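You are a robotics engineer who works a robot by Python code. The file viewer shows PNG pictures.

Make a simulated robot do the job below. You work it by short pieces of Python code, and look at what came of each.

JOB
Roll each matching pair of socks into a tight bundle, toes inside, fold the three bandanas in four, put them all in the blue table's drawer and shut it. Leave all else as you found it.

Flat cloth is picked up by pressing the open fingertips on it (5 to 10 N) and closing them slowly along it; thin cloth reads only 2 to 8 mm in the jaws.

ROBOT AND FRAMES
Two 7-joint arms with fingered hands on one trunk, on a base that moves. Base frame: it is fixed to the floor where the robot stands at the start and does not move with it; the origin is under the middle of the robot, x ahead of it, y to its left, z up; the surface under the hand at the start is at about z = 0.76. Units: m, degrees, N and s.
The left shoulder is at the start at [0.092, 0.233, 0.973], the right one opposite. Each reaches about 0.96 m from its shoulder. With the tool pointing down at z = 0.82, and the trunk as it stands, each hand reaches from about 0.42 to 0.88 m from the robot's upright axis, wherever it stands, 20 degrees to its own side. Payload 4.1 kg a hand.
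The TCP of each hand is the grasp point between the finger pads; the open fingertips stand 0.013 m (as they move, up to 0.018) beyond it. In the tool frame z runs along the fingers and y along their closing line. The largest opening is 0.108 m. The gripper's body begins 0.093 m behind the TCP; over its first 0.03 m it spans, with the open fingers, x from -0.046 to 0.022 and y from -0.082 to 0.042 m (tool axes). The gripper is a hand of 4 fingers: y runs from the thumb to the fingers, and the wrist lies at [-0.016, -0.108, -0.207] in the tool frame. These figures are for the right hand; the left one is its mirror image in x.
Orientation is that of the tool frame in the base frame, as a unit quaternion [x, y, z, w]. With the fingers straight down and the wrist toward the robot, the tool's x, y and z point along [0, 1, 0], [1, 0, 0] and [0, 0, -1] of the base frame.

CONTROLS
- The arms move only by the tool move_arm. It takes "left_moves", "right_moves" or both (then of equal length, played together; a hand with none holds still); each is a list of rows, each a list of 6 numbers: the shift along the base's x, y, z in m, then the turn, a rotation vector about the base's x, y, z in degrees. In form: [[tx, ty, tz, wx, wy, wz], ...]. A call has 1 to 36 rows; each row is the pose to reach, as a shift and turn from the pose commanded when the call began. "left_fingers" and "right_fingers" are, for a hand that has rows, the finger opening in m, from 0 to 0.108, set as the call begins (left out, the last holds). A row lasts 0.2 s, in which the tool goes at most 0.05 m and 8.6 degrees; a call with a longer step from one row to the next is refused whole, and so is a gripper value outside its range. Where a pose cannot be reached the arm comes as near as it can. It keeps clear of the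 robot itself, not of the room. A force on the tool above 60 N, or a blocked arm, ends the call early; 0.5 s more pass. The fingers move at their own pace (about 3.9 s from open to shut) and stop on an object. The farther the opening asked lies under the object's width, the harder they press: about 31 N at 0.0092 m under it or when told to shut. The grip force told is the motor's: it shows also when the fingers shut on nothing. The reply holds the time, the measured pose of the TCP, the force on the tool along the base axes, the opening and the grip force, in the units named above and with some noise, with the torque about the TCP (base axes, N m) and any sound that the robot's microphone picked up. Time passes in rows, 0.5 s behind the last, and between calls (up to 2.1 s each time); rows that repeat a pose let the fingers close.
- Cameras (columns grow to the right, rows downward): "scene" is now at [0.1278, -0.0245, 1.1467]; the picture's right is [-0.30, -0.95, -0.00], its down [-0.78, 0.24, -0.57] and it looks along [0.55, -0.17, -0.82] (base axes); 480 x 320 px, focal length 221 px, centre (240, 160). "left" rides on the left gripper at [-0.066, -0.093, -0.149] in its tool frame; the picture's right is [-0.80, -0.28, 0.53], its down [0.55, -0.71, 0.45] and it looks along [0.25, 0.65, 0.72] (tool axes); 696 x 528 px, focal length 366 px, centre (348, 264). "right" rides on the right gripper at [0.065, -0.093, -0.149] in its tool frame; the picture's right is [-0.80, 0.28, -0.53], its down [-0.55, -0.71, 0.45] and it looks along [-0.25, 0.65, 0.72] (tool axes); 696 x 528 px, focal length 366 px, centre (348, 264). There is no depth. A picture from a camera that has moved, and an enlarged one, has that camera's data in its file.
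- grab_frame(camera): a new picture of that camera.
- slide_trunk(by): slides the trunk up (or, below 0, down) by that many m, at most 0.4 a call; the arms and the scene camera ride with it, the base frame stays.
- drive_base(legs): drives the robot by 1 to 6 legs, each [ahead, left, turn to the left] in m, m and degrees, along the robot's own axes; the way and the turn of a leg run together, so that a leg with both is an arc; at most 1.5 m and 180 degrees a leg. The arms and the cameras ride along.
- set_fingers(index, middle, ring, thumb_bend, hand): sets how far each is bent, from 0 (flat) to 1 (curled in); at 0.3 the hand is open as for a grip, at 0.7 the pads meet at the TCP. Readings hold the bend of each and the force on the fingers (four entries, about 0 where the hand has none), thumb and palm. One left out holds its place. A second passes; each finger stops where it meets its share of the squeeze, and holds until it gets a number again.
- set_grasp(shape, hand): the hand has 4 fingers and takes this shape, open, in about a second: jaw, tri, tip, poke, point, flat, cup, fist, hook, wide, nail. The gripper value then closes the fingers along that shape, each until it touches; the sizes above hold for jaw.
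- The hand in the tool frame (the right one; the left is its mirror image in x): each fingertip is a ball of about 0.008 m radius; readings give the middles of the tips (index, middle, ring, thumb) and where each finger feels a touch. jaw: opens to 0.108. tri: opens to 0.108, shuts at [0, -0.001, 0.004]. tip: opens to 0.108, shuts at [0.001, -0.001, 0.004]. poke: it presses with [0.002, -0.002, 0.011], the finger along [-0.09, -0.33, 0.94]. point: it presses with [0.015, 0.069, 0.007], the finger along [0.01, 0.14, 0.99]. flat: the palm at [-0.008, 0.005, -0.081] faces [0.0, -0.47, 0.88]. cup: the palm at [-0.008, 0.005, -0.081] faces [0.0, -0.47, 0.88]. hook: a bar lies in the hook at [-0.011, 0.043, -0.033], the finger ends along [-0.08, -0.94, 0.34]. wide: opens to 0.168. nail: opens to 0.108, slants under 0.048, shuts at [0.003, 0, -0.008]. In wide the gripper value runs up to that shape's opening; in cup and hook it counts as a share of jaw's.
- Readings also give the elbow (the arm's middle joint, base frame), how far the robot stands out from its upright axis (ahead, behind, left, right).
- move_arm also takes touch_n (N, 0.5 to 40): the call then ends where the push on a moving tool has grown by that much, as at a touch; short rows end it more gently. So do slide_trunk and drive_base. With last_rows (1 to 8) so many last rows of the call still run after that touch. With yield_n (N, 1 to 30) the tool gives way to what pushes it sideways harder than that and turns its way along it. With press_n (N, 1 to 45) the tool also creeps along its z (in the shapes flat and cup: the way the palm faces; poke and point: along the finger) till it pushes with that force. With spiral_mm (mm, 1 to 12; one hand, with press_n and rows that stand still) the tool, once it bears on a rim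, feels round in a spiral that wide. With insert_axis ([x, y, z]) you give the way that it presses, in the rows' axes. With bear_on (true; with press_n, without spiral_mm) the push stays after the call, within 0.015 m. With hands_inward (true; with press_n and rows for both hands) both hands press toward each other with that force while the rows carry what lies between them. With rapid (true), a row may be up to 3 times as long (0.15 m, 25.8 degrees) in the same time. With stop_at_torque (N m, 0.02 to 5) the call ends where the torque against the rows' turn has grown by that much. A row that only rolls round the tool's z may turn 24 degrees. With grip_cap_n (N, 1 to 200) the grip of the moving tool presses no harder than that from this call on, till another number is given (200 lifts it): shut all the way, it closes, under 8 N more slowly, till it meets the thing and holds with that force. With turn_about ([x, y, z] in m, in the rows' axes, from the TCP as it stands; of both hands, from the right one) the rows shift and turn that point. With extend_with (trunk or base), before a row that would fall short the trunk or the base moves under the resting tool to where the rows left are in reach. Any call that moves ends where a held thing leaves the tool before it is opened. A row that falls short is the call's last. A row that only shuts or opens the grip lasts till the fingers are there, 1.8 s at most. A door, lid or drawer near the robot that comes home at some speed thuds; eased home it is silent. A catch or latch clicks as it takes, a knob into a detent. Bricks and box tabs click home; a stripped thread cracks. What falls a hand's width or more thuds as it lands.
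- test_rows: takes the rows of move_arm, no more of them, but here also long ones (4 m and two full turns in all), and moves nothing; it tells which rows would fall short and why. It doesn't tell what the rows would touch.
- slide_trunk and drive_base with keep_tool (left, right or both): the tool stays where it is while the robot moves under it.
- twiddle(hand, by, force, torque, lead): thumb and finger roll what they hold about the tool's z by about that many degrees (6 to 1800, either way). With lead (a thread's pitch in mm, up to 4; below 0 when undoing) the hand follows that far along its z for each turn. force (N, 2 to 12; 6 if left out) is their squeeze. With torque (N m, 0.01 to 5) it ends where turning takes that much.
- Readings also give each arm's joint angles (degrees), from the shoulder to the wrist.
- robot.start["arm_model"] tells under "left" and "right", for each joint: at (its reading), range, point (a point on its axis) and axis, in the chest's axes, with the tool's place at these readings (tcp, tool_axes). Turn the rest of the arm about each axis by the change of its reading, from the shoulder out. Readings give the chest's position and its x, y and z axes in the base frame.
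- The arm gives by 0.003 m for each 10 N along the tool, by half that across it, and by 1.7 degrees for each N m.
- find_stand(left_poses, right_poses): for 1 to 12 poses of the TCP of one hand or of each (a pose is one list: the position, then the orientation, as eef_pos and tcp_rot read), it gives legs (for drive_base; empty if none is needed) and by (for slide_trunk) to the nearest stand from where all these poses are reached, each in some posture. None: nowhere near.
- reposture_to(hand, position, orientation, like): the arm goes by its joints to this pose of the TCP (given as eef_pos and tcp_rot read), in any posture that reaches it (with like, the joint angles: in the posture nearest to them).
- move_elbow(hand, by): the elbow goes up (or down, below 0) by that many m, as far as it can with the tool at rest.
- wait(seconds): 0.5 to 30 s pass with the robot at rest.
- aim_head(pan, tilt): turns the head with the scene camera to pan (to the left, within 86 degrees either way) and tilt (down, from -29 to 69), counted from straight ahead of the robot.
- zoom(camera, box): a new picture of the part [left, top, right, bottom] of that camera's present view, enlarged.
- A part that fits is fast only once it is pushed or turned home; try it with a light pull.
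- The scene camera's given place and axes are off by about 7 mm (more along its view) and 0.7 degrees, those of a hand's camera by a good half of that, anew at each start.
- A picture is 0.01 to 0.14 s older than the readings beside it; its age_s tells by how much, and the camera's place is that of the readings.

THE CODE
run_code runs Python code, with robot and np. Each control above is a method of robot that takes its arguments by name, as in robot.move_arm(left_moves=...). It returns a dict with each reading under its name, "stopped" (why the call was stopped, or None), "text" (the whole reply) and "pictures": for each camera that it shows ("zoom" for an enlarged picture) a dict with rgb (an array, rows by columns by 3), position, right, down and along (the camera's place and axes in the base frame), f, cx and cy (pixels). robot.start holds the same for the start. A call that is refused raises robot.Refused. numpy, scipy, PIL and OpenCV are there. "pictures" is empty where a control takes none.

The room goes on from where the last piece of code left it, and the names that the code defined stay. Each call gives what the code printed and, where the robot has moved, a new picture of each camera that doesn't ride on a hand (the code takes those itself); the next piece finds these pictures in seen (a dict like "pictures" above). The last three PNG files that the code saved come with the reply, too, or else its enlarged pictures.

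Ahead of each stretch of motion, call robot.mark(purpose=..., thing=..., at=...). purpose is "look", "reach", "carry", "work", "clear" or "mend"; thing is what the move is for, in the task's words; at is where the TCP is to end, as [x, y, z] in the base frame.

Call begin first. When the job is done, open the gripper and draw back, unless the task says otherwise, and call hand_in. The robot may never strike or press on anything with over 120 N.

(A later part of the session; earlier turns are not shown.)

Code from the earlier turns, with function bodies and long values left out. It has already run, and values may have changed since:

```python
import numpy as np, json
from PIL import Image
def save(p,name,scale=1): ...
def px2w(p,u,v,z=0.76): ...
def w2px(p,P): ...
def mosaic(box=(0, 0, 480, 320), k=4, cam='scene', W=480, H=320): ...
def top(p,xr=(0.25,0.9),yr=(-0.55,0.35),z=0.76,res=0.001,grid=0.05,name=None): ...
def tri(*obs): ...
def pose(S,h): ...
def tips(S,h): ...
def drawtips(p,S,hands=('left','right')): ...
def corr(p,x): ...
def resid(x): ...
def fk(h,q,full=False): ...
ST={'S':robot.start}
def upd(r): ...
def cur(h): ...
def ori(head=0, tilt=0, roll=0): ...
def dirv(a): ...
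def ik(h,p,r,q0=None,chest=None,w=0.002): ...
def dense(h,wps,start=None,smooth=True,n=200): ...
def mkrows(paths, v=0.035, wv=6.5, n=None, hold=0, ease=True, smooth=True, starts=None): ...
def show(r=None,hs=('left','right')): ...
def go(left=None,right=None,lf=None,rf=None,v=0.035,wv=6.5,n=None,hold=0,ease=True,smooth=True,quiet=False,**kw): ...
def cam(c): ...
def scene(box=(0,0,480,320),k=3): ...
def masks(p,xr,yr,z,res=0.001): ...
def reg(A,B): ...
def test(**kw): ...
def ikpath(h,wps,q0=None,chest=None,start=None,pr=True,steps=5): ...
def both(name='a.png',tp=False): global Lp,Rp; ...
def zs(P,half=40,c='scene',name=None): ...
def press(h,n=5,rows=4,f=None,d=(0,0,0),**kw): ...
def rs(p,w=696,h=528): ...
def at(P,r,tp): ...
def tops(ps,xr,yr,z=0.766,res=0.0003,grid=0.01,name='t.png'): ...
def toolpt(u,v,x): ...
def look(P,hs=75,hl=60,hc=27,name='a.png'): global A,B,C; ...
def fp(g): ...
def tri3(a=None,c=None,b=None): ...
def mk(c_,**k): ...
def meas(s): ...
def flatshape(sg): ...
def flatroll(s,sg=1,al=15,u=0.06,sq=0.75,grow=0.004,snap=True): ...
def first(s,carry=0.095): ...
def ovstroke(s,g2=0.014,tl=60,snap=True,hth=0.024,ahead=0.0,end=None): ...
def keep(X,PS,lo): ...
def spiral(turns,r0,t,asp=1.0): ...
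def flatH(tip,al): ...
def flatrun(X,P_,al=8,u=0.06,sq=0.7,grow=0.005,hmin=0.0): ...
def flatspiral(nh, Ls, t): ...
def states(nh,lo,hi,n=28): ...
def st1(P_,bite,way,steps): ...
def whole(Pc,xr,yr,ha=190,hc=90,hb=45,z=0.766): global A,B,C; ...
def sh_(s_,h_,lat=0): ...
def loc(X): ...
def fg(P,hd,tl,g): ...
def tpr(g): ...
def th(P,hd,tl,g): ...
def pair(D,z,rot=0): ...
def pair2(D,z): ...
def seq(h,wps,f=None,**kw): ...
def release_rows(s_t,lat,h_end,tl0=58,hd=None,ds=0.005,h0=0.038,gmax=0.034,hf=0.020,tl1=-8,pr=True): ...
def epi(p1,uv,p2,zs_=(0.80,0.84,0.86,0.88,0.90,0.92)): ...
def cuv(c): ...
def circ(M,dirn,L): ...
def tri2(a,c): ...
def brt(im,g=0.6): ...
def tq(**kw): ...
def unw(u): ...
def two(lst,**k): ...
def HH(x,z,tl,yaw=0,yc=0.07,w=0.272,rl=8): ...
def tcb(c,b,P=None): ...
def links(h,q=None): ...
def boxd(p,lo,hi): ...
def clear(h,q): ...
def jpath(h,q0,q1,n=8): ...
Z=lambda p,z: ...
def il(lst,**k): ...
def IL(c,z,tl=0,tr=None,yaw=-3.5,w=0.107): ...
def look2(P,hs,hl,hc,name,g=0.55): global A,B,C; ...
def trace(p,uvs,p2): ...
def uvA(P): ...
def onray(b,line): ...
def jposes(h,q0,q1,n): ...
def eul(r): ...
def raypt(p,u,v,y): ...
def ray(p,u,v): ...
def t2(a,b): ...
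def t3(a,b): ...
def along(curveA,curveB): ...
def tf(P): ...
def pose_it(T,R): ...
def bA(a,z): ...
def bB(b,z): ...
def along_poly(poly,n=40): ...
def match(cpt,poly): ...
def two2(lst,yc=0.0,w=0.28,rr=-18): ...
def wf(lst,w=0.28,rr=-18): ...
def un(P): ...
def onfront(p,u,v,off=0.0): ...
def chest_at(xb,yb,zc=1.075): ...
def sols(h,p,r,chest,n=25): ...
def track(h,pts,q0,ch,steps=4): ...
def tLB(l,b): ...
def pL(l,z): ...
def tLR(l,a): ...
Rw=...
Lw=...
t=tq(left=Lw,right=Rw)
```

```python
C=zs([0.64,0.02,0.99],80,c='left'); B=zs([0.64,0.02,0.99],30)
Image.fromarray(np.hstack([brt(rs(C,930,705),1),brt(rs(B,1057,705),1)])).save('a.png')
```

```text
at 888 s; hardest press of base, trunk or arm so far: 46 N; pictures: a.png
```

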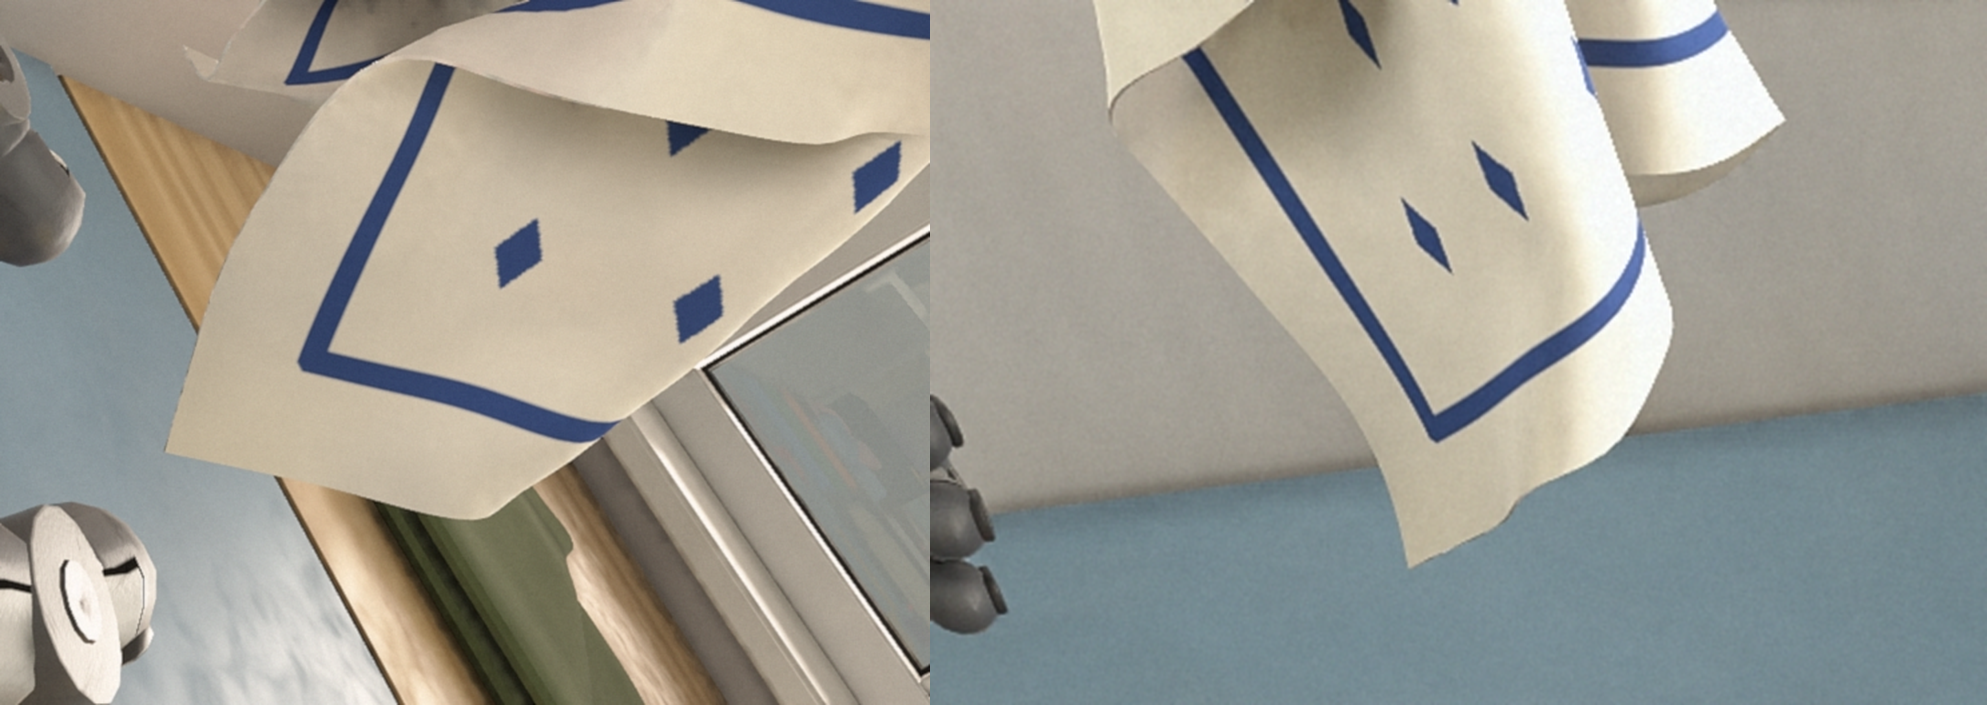

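```python
Lz=C
for nm,l,b in [('tip',(167,450),(1409,568)),('bc',(303,367),(1437,440)),('d',(518,253),(1427,236)),('d2',(699,309),(1500,181)),('bL',(444,66),(1192,53)),('eL',(400,60),(1110,115)),('eL2',(255,205),(1345,400)),('bR',(590,432),(1615,295)),('eR',(487,518),(1610,450))]:
    print(nm,tLB(l,b))
```

```text
tip (array([0.6482, 0.0437, 0.9436]), [0.0002, 0.0002])
bc (array([0.6505, 0.0303, 0.9677]), [0.0003, 0.0003])
d (array([0.6493, 0.0199, 1.0071]), [0.0006, 0.0006])
d2 (array([0.629 , 0.0029, 1.0242]), [0.0008, 0.0008])
bL (array([0.6748, 0.053 , 1.025 ]), [0.0075, 0.0075])
eL (array([0.6726, 0.0707, 1.02  ]), [0.0049, 0.0049])
eL2 (array([0.6708, 0.0465, 0.9743]), [0.0056, 0.0056])
bR (array([ 0.6244, -0.0115,  0.9991]), [0.0049, 0.0049])
eR (array([ 0.6193, -0.0032,  0.975 ]), [0.0027, 0.0027])
at 888 s; hardest press of base, trunk or arm so far: 46 N; pictures: none, as the robot has not moved
```

```python
for hd in (-36,-30):
    RL=ori(hd,0,-88); G=np.array([0.6505,0.030,0.973]); zt=RL.apply([0,0,1])
    Lw=[(G-zt*0.07,RL),(G-zt*0.03,RL),(G,RL)]
    print(hd,tq(left=Lw).split('left fingertips')[0]); o=ikpath('left',Lw)
```

```text
-36 every row is in reach

l [0.6916 0.0866 0.9754] [-36.   0. -88.] [ 61  37 -32  57 141 -71  13] err 0.000 0.0 elb [0.39 0.4  0.98]
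l [0.6681 0.0543 0.974 ] [-36.   0. -88.] [ 59  39 -35  68 141 -63  16] err 0.000 0.0 elb [0.38 0.41 0.96]
l [0.6505 0.03   0.973 ] [-36.   0. -88.] [ 57  39 -36  74 140 -58  18] err 0.000 0.0 elb [0.38 0.41 0.96]
-30 every row is in reach

l [0.6855 0.0906 0.9754] [-30.   0. -88.] [ 57  42 -33  69 141 -60  16] err 0.000 0.0 elb [0.37 0.43 0.96]
l [0.6655 0.056  0.974 ] [-30.   0. -88.] [ 56  43 -36  77 140 -53  19] err 0.000 0.0 elb [0.37 0.43 0.96]
l [0.6505 0.03   0.973 ] [-30.   0. -88.] [ 55  43 -38  82 139 -48  21] err 0.000 0.0 elb [0.36 0.43 0.95]
at 888 s; hardest press of base, trunk or arm so far: 46 N; pictures: scene
```

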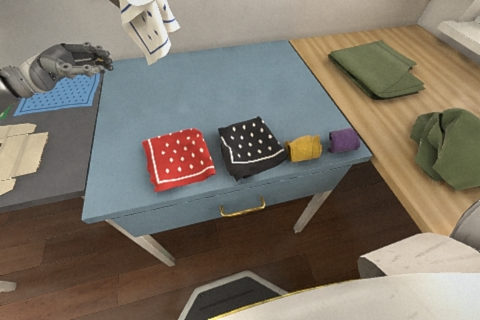

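```python
RL=ori(-34,0,-88); zt=RL.apply([0,0,1])
Lw=[(G-zt*0.065,RL),(G-zt*0.03,RL),(G,RL)]
robot.mark(purpose='mend',thing='white bandana (its lowest corner)',at=list(map(float,G)))
go(left=Lw,v=0.012,wv=5)
p,r=cur('left')
C=zs(G,80,c='left'); B=zs(G,30); Lz=C
Image.fromarray(np.hstack([brt(rs(C,930,705),1),brt(rs(B,1057,705),1)])).save('a.png')
```

```text
l p [0.65   0.0302 0.9733] ori [-34.1   0.2 -88. ] F [-1.4, 3.3, -0.3] gap 0.0304 grip 0.1 ff [0.0, 0.0, 0.1, 0.0, 0.0, 0.0] q [56, 41, -36, 78, 139, -54, 20]
  | left joints allow a turn about the tool's z of: [70.0, -110.0] | hardest press of base, trunk or arm so far: 46 N | stops so far: 2
at 891 s; hardest press of base, trunk or arm so far: 46 N; pictures: scene, a.png
```

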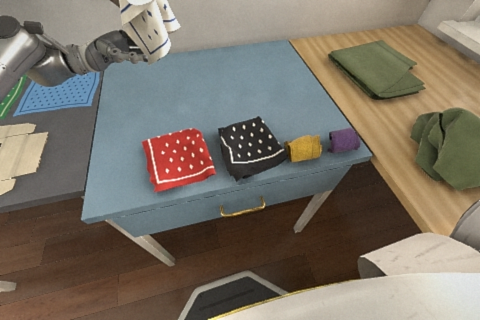

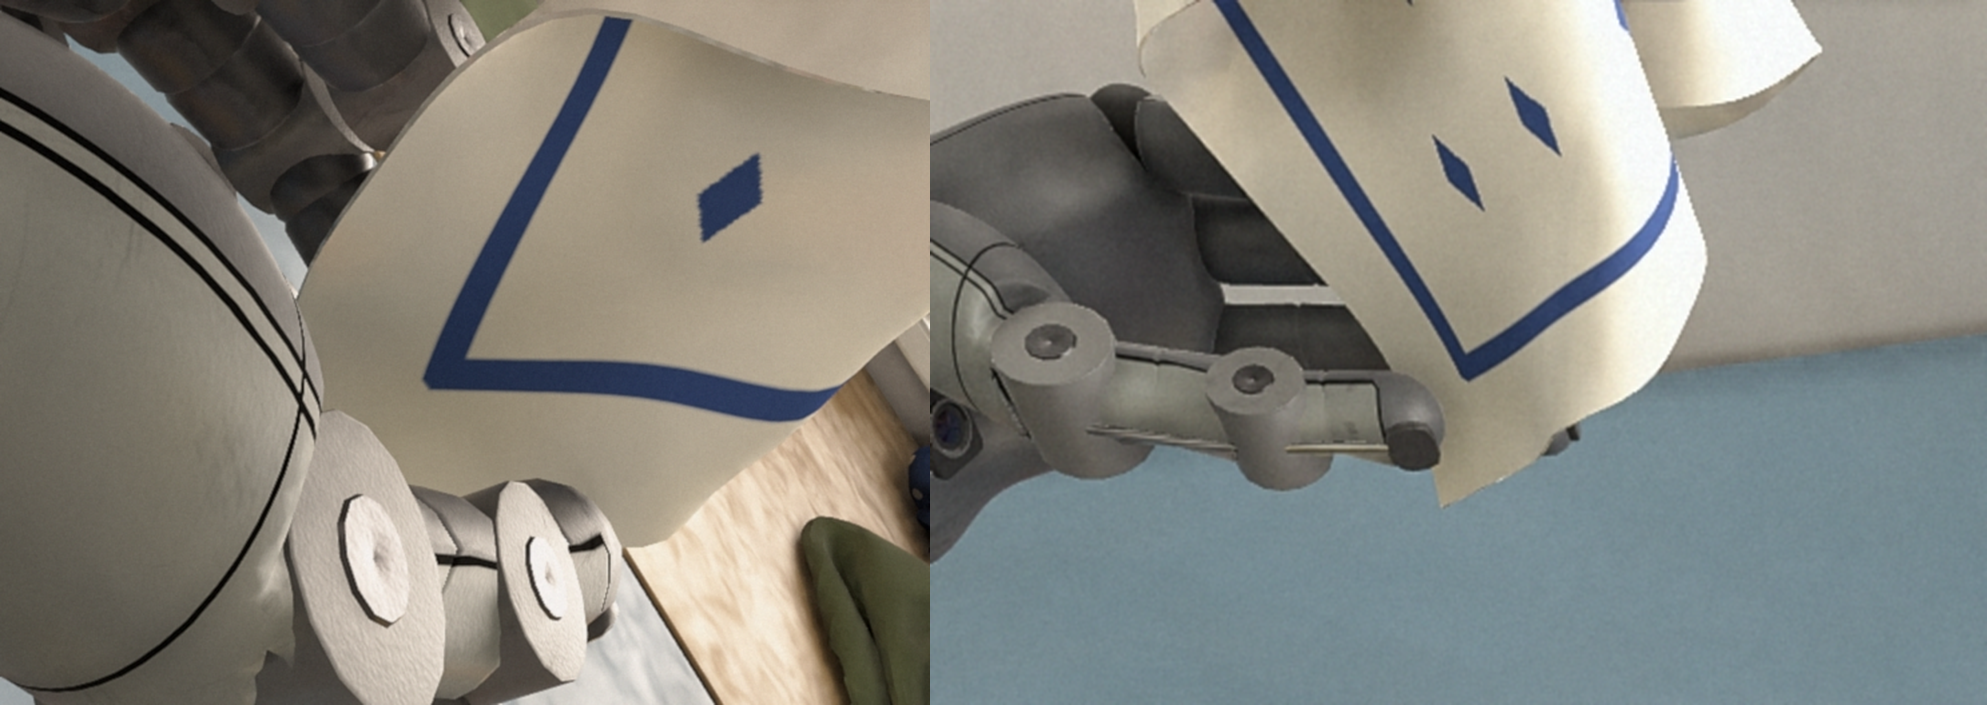

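```python
o=tLB((427,385),(1468,378)); bc=tf(o[0]); print(o,bc)
T=p+r.apply([bc[0]-0.003,0,bc[2]-0.003]) if np.linalg.norm(bc)<0.015 else p
go(left=[(T,r)],lf=0.0,n=2,hold=6,grip_cap_n=15)
print(ST['S']['left_fingertips'])
C=zs(G,80,c='left'); B=zs(G,30); Lz=C
Image.fromarray(np.hstack([brt(rs(C,930,705),1),brt(rs(B,1057,705),1)])).save('a.png')
```

```text
(array([0.65  , 0.03  , 0.9674]), [0.0005, 0.0005]) [0.0059 0.0001 0.0004]
l p [0.6518 0.0322 0.9706] ori [-34.    0.2 -88. ] F [-0.6, 2.5, 0.4] gap 0.0 grip 14.5 ff [0.0, 0.0, 0.0, 0.0, 0.2, 0.0] q [56, 41, -36, 78, 139, -55, 19]
  | left joints allow a turn about the tool's z of: [70.0, -110.0] | hardest press of base, trunk or arm so far: 46 N | stops so far: 2
[[-0.0094, 0.0024, 0.0044], [0.0095, 0.0058, 0.0063], [0.028, 0.0008, 0.0007], [-0.001, -0.0096, 0.0039]]
at 894 s; hardest press of base, trunk or arm so far: 46 N; pictures: scene, a.png
```

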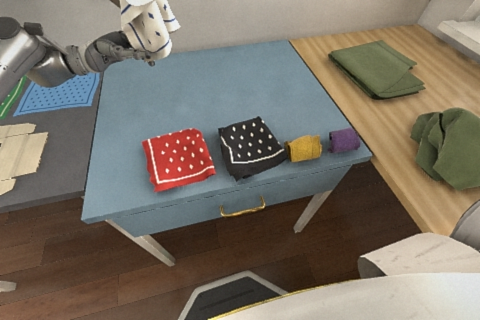

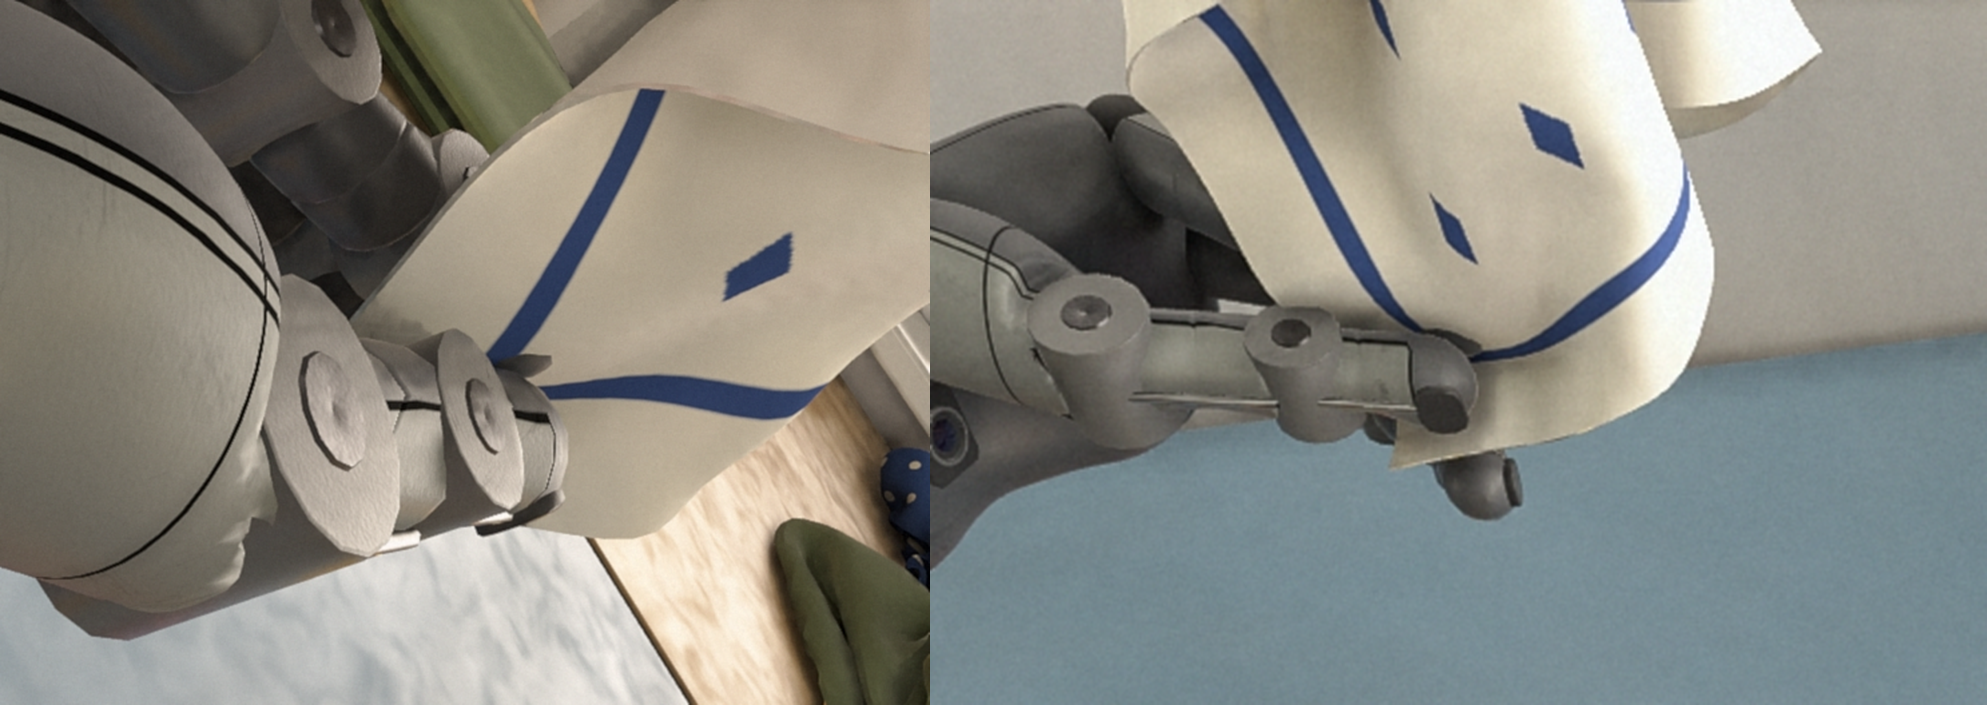

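```python
Lw=[(np.array([0.65,0.10,1.0]),ori(-28,0,-70)),(np.array([0.65,0.14,1.11]),ori(-18,-2,-35))]
Rw=[(np.array([0.65,-0.04,1.22]),ori(76,-10,-6)),(np.array([0.65,-0.115,1.14]),ori(80,-10,-2))]
t=tq(left=Lw,right=Rw); print(t[:200]); ikpath('left',Lw)
if t.startswith('every'):
    robot.mark(purpose='mend',thing='white bandana (open it out)',at=[0.65,0.14,1.11])
    go(left=Lw,right=Rw,v=0.02,wv=6)
    B=zs([0.65,0.0,0.98],70,name='b.png'); both('a.png')
```

```text
every row is in reach
left fingertips at the last pose, as now bent (base frame): [[0.651, 0.13, 1.111], [0.655, 0.144, 1.101], [0.659, 0.162, 1.094], [0.643, 0.14, 1.107]]
right fingertips at the las
l [0.65 0.1  1.  ] [-28.   0. -70.] [ 60  55 -41  89 130 -51  25] err 0.000 0.0 elb [0.35 0.49 1.02]
l [0.65 0.14 1.11] [-18.  -2. -35.] [ 83  67 -54 102 102 -56  50] err 0.000 0.0 elb [0.33 0.51 1.16]
l p [0.6501 0.1401 1.111 ] ori [-18.   -2.  -34.9] F [0.7, 2.3, -0.8] gap 0.0 grip 15.0 ff [0.1, 0.0, 0.0, 0.0, 0.0, 0.0] q [85, 69, -56, 103, 103, -55, 49]
r p [ 0.6497 -0.1152  1.1399] ori [ 79.7 -10.2  -2.3] F [-0.9, 1.5, -0.7] gap 0.0 grip 15.9 ff [0.0, 0.0, 0.0, 0.1, 0.0, 0.0] q [140, 43, -146, 69, -157, -62, -80]
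  | left joints allow a turn about the tool's z of: [110.0, -130.0] | right joints allow a turn about the tool's z of: [20.0, -60.0] | hardest press of base, trunk or arm so far: 46 N | stops so far: 2
at 898 s; hardest press of base, trunk or arm so far: 46 N; pictures: scene, b.png, a.png
```

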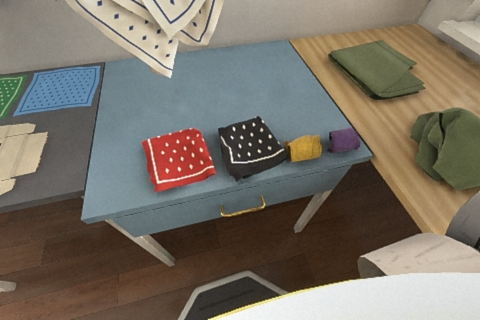

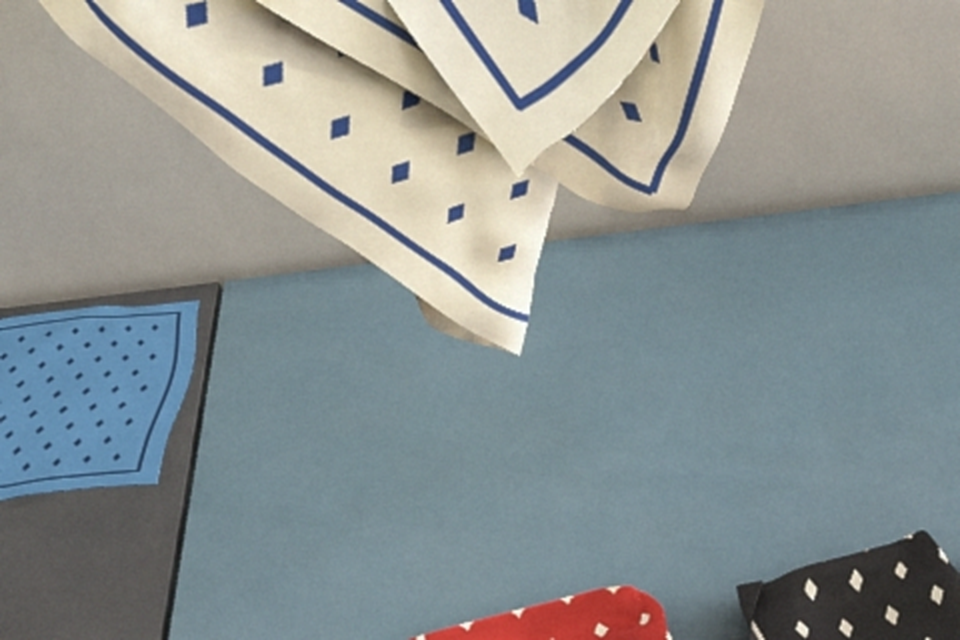

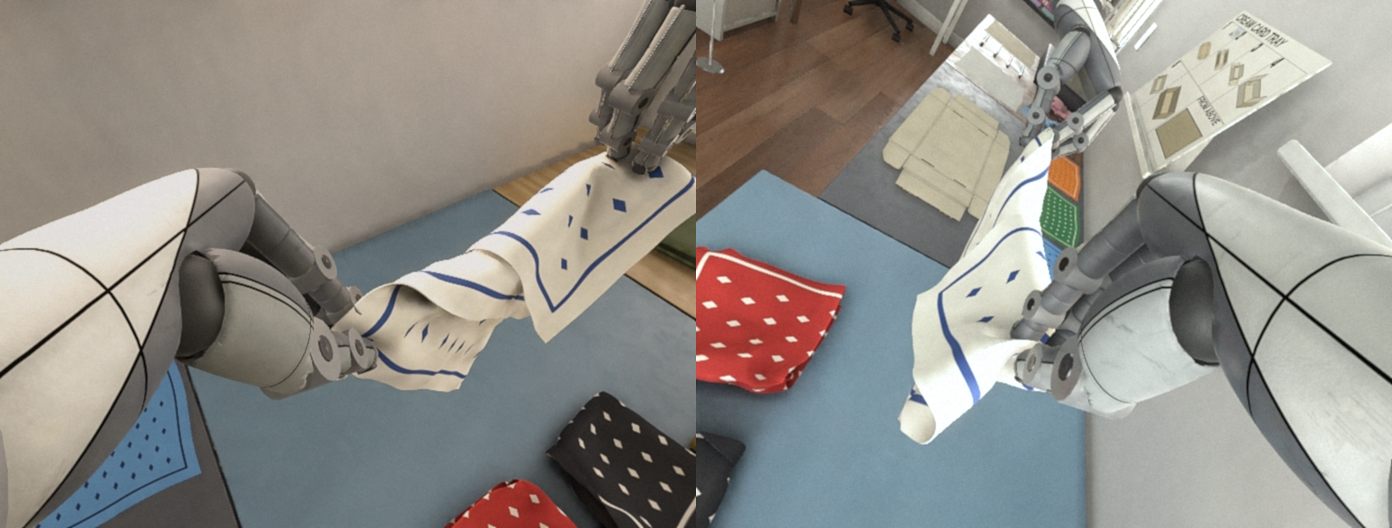

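```python
Lw=[(np.array([0.652,0.115,1.20]),ori(-12,-4,-10)),(np.array([0.655,0.06,1.255]),ori(-10,-5,5))]
Rw=[(np.array([0.65,-0.095,1.06]),ori(80,-10,-2)),(np.array([0.65,-0.035,1.005]),ori(80,-14,0))]
t=tq(left=Lw,right=Rw); print(t[:200]); ikpath('left',Lw)
if t.startswith('every'):
    robot.mark(purpose='mend',thing='white bandana (hang it from its corner)',at=[0.655,0.06,1.255])
    go(left=Lw,right=Rw,v=0.02,wv=6)
    B=zs([0.65,0.02,0.98],70,name='b.png'); both('a.png')
```

```text
every row is in reach
left fingertips at the last pose, as now bent (base frame): [[0.659, 0.052, 1.249], [0.66, 0.07, 1.25], [0.661, 0.088, 1.257], [0.648, 0.061, 1.25]]
right fingertips at the last 
l [0.652 0.115 1.2  ] [-12.  -4. -10.] [105  60 -64  99  88 -75  58] err 0.000 0.0 elb [0.35 0.44 1.26]
l [0.655 0.06  1.255] [-10.  -5.   5.] [117  48 -70  89  83 -87  56] err 0.000 0.0 elb [0.36 0.35 1.31]
l p [0.6551 0.0594 1.254 ] ori [-10.1  -4.7   5.1] F [-0.9, 0.9, -1.9] gap 0.0 grip 15.5 ff [0.0, 0.1, 0.1, 0.0, 0.1, 0.1] q [117, 48, -70, 90, 84, -88, 57]
r p [ 0.6501 -0.0357  1.0055] ori [ 80.2 -14.1   0.1] F [-1.8, 2.2, 2.7] gap 0.0 grip 14.7 ff [0.0, 0.0, 0.0, 0.1, 0.0, 0.0] q [129, 38, -138, 76, -151, -47, -89]
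  | left joints allow a turn about the tool's z of: [90.0, -90.0] | right joints allow a turn about the tool's z of: [50.0, -90.0] | hardest press of base, trunk or arm so far: 46 N | stops so far: 2
at 902 s; hardest press of base, trunk or arm so far: 46 N; pictures: scene, b.png, a.png
```

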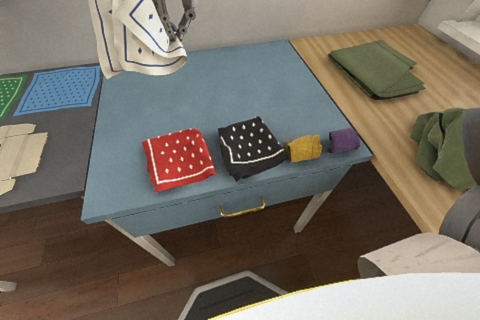

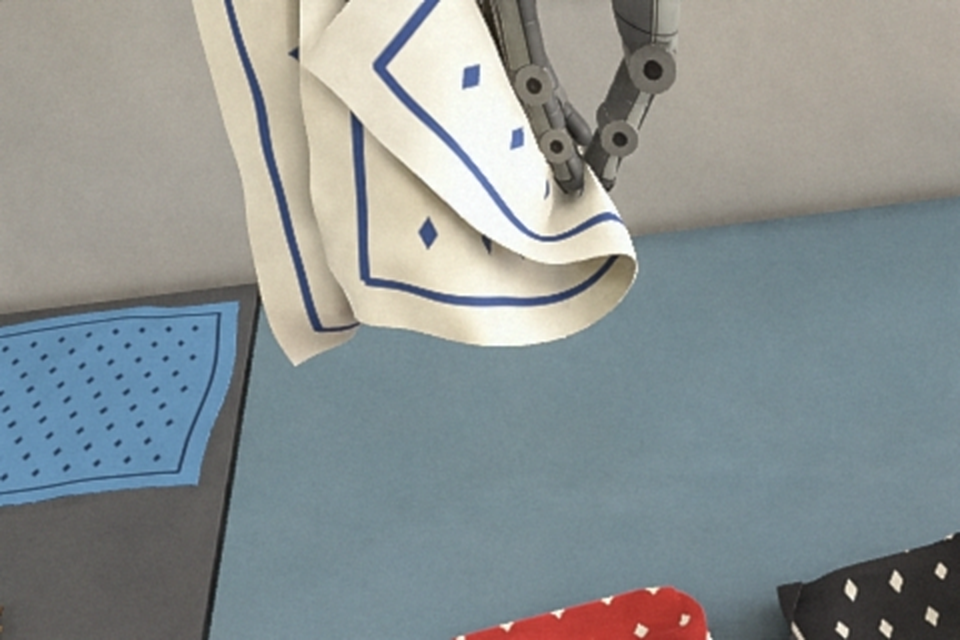

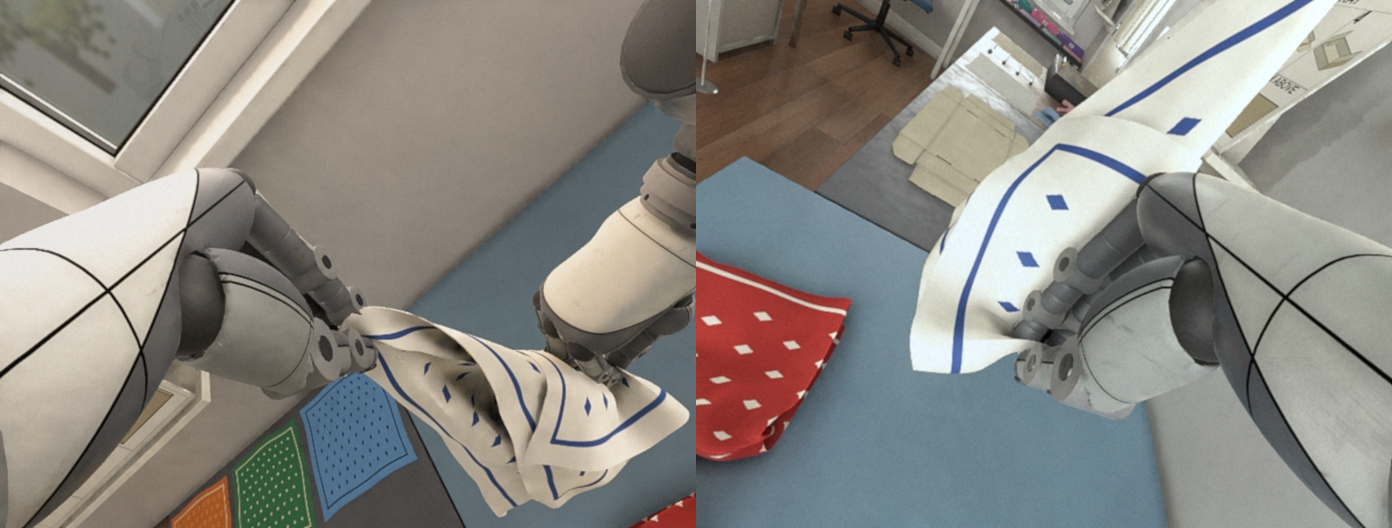

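```python
p,r=cur('right')
Rw=[(p+np.array([0,-0.025,0.03]),r),(np.array([0.635,-0.10,1.03]),ori(60,-6,20)),(np.array([0.62,-0.13,1.0]),ori(36,4,48))]
t=tq(right=Rw); print(t[:200]); ikpath('right',Rw)
if t.startswith('every'):
    robot.mark(purpose='mend',thing='white bandana (its second corner)',at=[0.62,-0.13,1.0])
    go(right=[(p,r)],rf=0.028,n=1,hold=3,quiet=True)
    go(right=Rw,v=0.02,wv=6.5)
    B=zs([0.65,0.04,0.98],70,name='b.png'); both('a.png')
```

```text
every row is in reach
right fingertips at the last pose, as now bent (base frame): [[0.616, -0.12, 1.004], [0.624, -0.131, 0.988], [0.63, -0.145, 0.978], [0.609, -0.133, 0.998]]
r [ 0.6501 -0.0607  1.0355] [ 80. -14.   0.] [ 131   41 -140   75 -152  -51  -87] err 0.000 0.0 elb [ 0.35 -0.29  1.36]
r [ 0.635 -0.1    1.03 ] [60. -6. 20.] [ 131   41 -145   73 -153  -56  -62] err 0.000 0.0 elb [ 0.35 -0.29  1.36]
r [ 0.62 -0.13  1.  ] [36.  4. 48.] [ 123   47 -145   75 -147  -57  -39] err 0.000 0.0 elb [ 0.36 -0.35  1.32]
r p [ 0.6201 -0.1298  0.9998] ori [36.1  4.2 48.1] F [-1.1, 2.8, 0.2] gap 0.0267 grip 0.1 ff [0.0, 0.0, 0.0, 0.0, 0.1, 0.0] q [125, 46, -148, 75, -144, -58, -40]
  | right joints allow a turn about the tool's z of: [30.0, -80.0] | hardest press of base, trunk or arm so far: 46 N | stops so far: 2
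at 909 s; hardest press of base, trunk or arm so far: 46 N; pictures: scene, b.png, a.png
```

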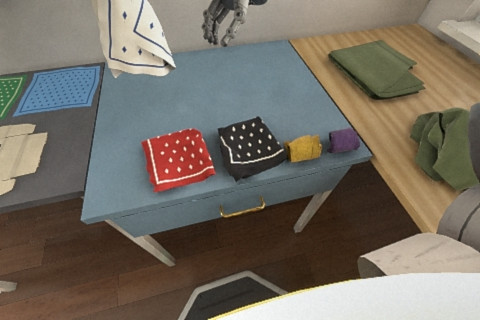

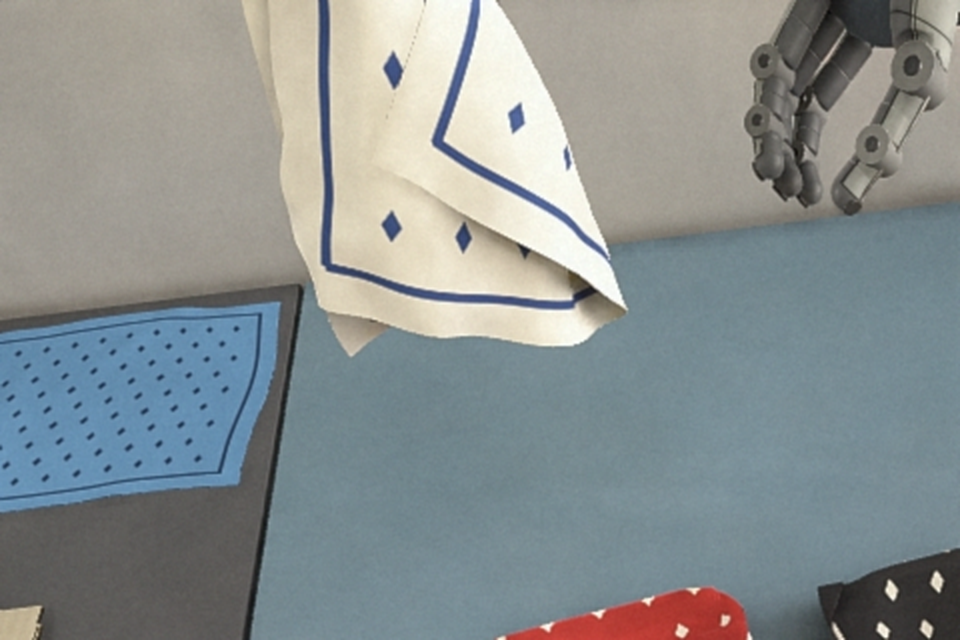

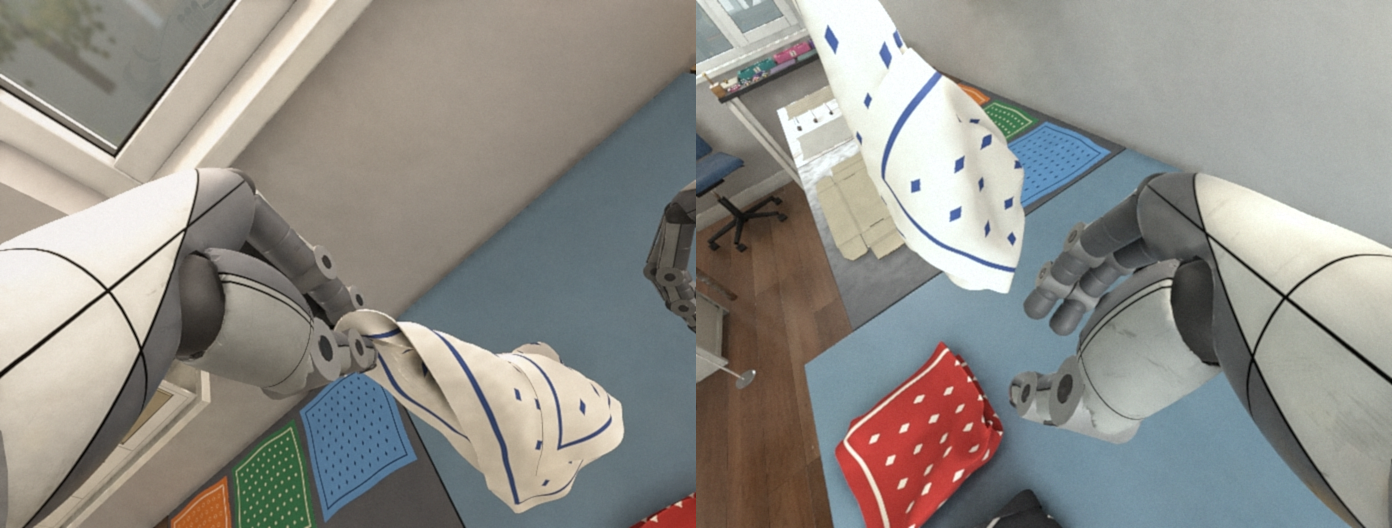

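```python
for P,tl in (([0.60,0.06,1.24],0),([0.60,0.06,1.24],20),([0.55,0.08,1.22],20),([0.60,0.06,1.20],35),([0.60,0.10,1.15],20)):
    Lw=[(np.array(P)*u+np.array([0.655,0.06,1.254])*(1-u),ori(-10-145*u,-5+(tl+5)*u,5-5*u)) for u in (0.25,0.5,0.75,1.0)]
    print(P,tl,tq(left=Lw).split('left fingertips')[0][:260]); o=ikpath('left',Lw,pr=False); print(np.round(o[-1][0]),o[-1][1:])
```

```text
[0.6, 0.06, 1.24] 0 left hand would fall short: row 4 (row 4: joint 6 at its end (1 is at the shoulder); short by 0.009 m and 28.0 degrees; the last pose is in reach with the trunk moved by 0.2 m; with extend_with the robot looks for a place from which the rows are in reach)

[ 127.   35.  -93.   48.  162. -113. -101.] (np.float64(0.03469492908466546), np.float64(7.175231013337533))
[0.6, 0.06, 1.24] 20 every row is in reach

[ 136.   26. -113.   41.  162. -113. -113.] (np.float64(0.0005741918017497274), np.float64(0.11342245299244662))
[0.55, 0.08, 1.22] 20 every row is in reach

[ 120.   43.  -69.   72.  138. -113.  -85.] (np.float64(1.7281079084989853e-06), np.float64(0.00040775135255383463))
[0.6, 0.06, 1.2] 35 every row is in reach

[ 114.   37.  -62.   75.  116. -113.  -83.] (np.float64(2.657842697808212e-07), np.float64(8.38406714641414e-05))
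[0.6, 0.1, 1.15] 20 every row is in reach

[ 109.   41.  -64.   72.  127. -113.  -88.] (np.float64(1.018847402851783e-06), np.float64(0.0002601705769561429))
at 909 s; hardest press of base, trunk or arm so far: 46 N; pictures: scene
```

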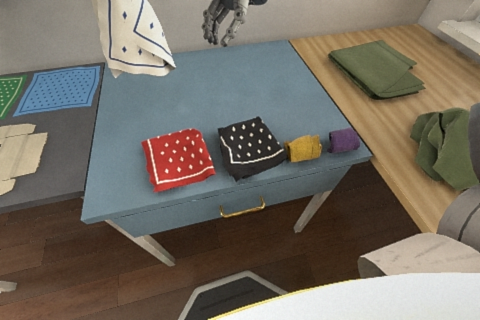

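```python
P=np.array([0.60,0.07,1.24]); tl=20
Lw=[(P*u+np.array([0.655,0.06,1.254])*(1-u),ori(-10-145*u,-5+(tl+5)*u*u,5-5*u)) for u in (0.25,0.5,0.75,1.0)]
t=tq(left=Lw); print(t[:60])
if t.startswith('every'):
    robot.mark(purpose='mend',thing='white bandana (turn it to present its corner)',at=list(map(float,P)))
    go(left=Lw,v=0.02,wv=6.5)
    B=zs([0.60,0.06,0.98],70,name='b.png'); both('a.png')
```

```text
every row is in reach
left fingertips at the last pose, as n
l p [0.6    0.0714 1.2396] ori [-154.8   19.7   -0.3] F [-0.6, -0.2, -0.1] gap 0.0 grip 15.3 ff [0.0, 0.0, 0.0, 0.1, 0.1, 0.0] q [131, 32, -96, 47, 149, -115, -105]
  | left joints allow a turn about the tool's z of: [0.0, -120.0] | hardest press of base, trunk or arm so far: 46 N | stops so far: 2
at 917 s; hardest press of base, trunk or arm so far: 46 N; pictures: scene, b.png, a.png
```

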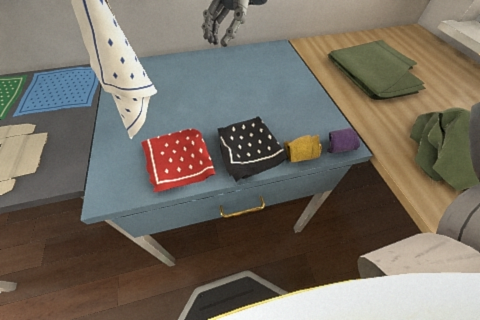

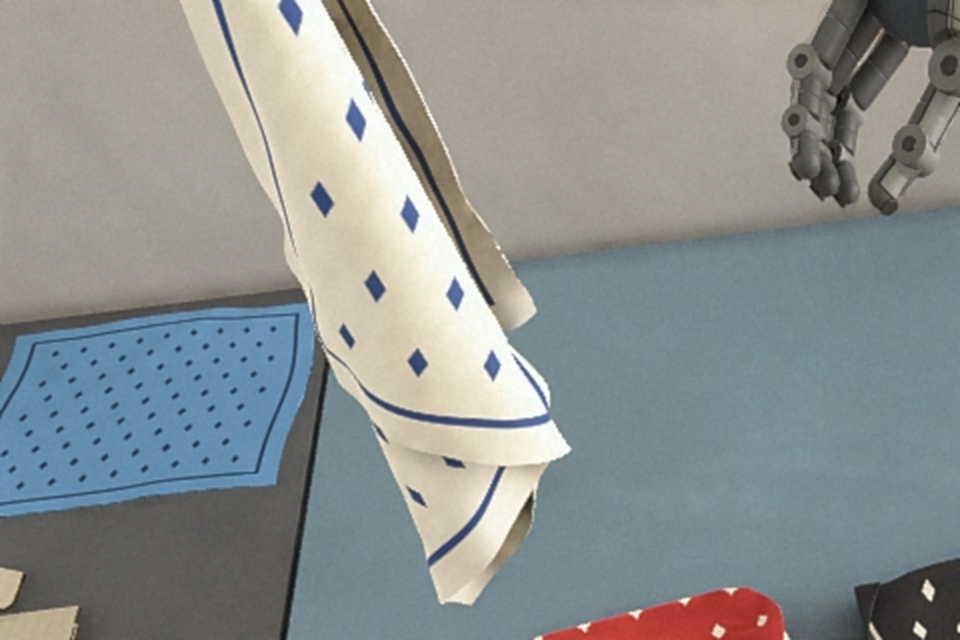

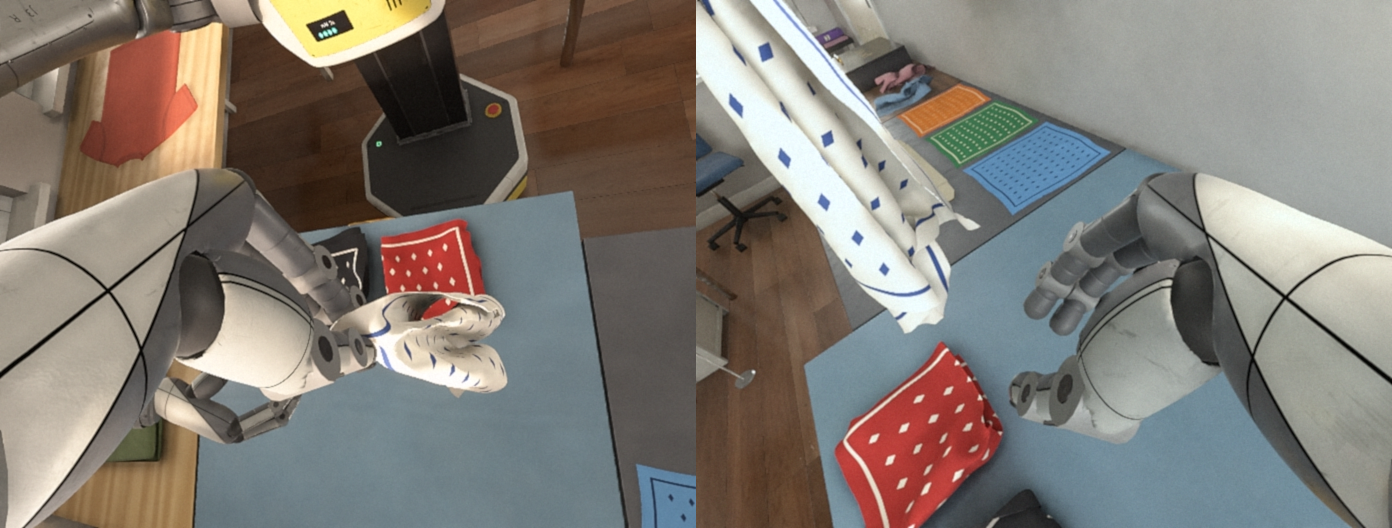

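```python
C=zs([0.60,0.10,1.05],90,c='left'); A=zs([0.60,0.08,0.97],130,c='right')
Image.fromarray(np.hstack([brt(rs(C,930,705),1),brt(rs(A,930,705),1)])).save('a.png')
B=zs([0.59,0.09,0.94],42,name='b.png')
```

```text
at 920 s; hardest press of base, trunk or arm so far: 46 N; pictures: a.png, b.png
```

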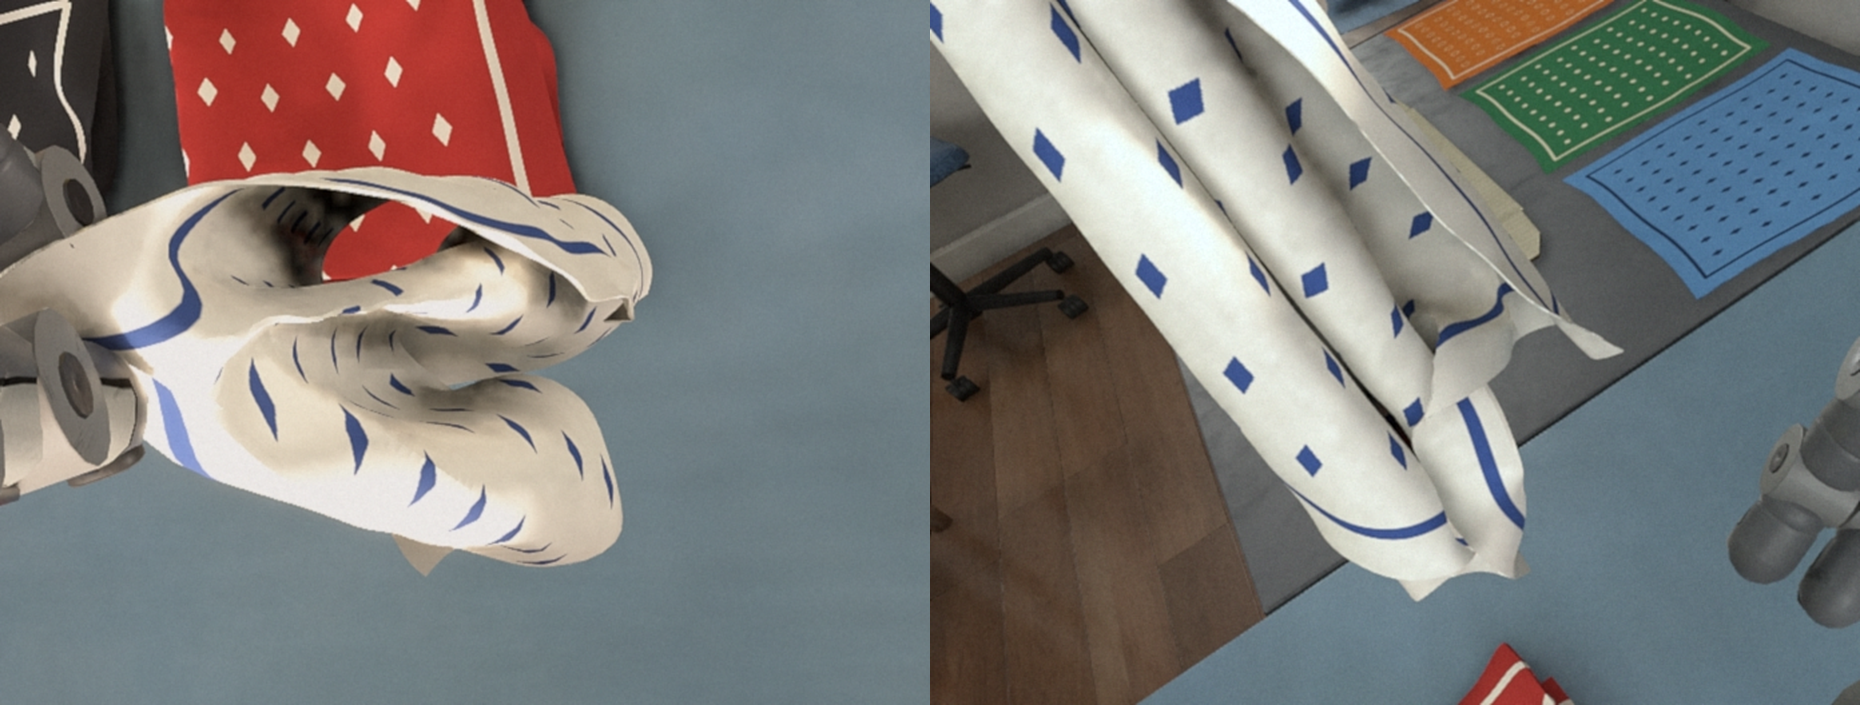

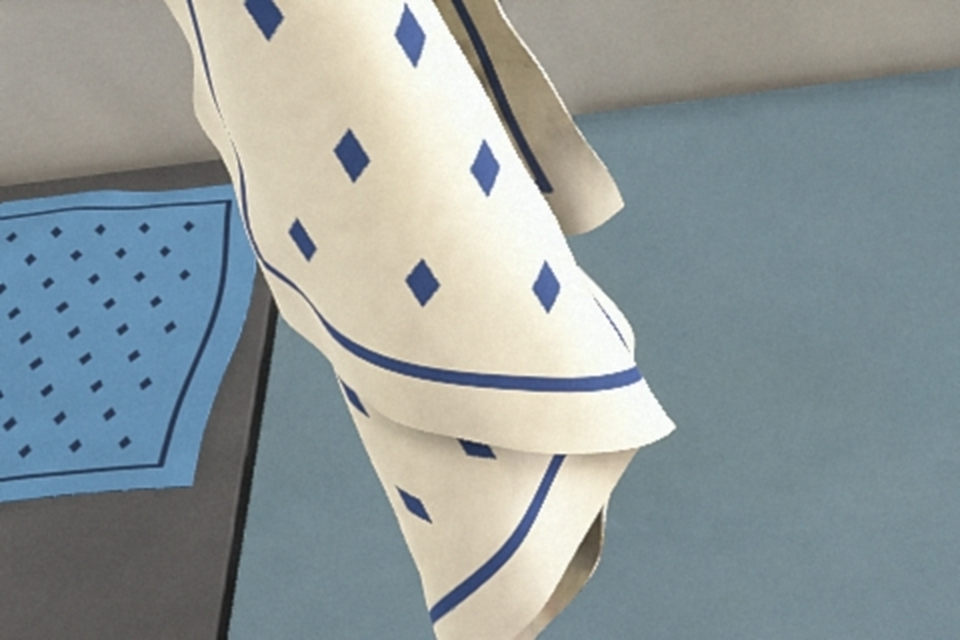

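```python
P0=np.array(ST['S']['left_eef_pos'])
for P,tl,hd in (([0.62,0.06,1.24],20,10),([0.62,0.08,1.24],15,10),([0.64,0.10,1.24],20,10),([0.64,0.10,1.24],20,0)):
    Lw=[(np.array(P)*u+P0*(1-u),ori(-155+(155+hd)*u,20+(tl-20)*u,0)) for u in (0.25,0.5,0.75,1.0)]
    print(P,tl,hd,tq(left=Lw).split('left fingertips')[0][:260]); o=ikpath('left',Lw,pr=False); print(np.round(o[-1][0]),o[-1][1:])
```

```text
[0.62, 0.06, 1.24] 20 10 every row is in reach

[ 151.   25. -144.   61.  162.  -76.   39.] (np.float64(2.8739226851107327e-07), np.float64(0.00011523916268566772))
[0.62, 0.08, 1.24] 15 10 every row is in reach

[ 154.   28. -145.   69.  158.  -69.   41.] (np.float64(4.092799875561314e-07), np.float64(0.00019458500212488113))
[0.64, 0.1, 1.24] 20 10 every row is in reach

[ 148.   27. -145.   58.  161.  -77.   35.] (np.float64(2.5526228807567214e-07), np.float64(0.00012613236605231383))
[0.64, 0.1, 1.24] 20 0 every row is in reach

[ 147.   28. -143.   57.  160.  -77.   26.] (np.float64(2.818609198454616e-07), np.float64(0.0001106003885118932))
at 920 s; hardest press of base, trunk or arm so far: 46 N; pictures: scene
```

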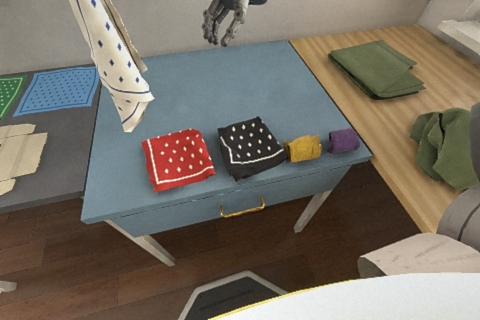

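```python
P,tl,hd=np.array([0.63,0.10,1.245]),20,8
Lw=[(P*u+P0*(1-u),ori(-155+(155+hd)*u,20,0)) for u in (0.25,0.5,0.75,1.0)]
robot.mark(purpose='mend',thing='white bandana (turn it to present its corner)',at=list(map(float,P)))
go(left=Lw,v=0.02,wv=6)
print(ST['S']['left_elbow'])
B=zs([0.63,0.04,0.96],60,name='b.png'); both('a.png')
```

```text
l p [0.629  0.1004 1.2449] ori [ 8.  20.3  0.4] F [0.3, 1.8, 0.3] gap 0.0 grip 15.4 ff [0.1, 0.0, 0.0, 0.1, 0.1, 0.0] q [142, 39, -120, 66, 136, -83, 48]
  | left joints allow a turn about the tool's z of: [90.0, -50.0] | hardest press of base, trunk or arm so far: 46 N | stops so far: 2
[0.288, 0.259, 1.415]
at 927 s; hardest press of base, trunk or arm so far: 46 N; pictures: scene, b.png, a.png
```

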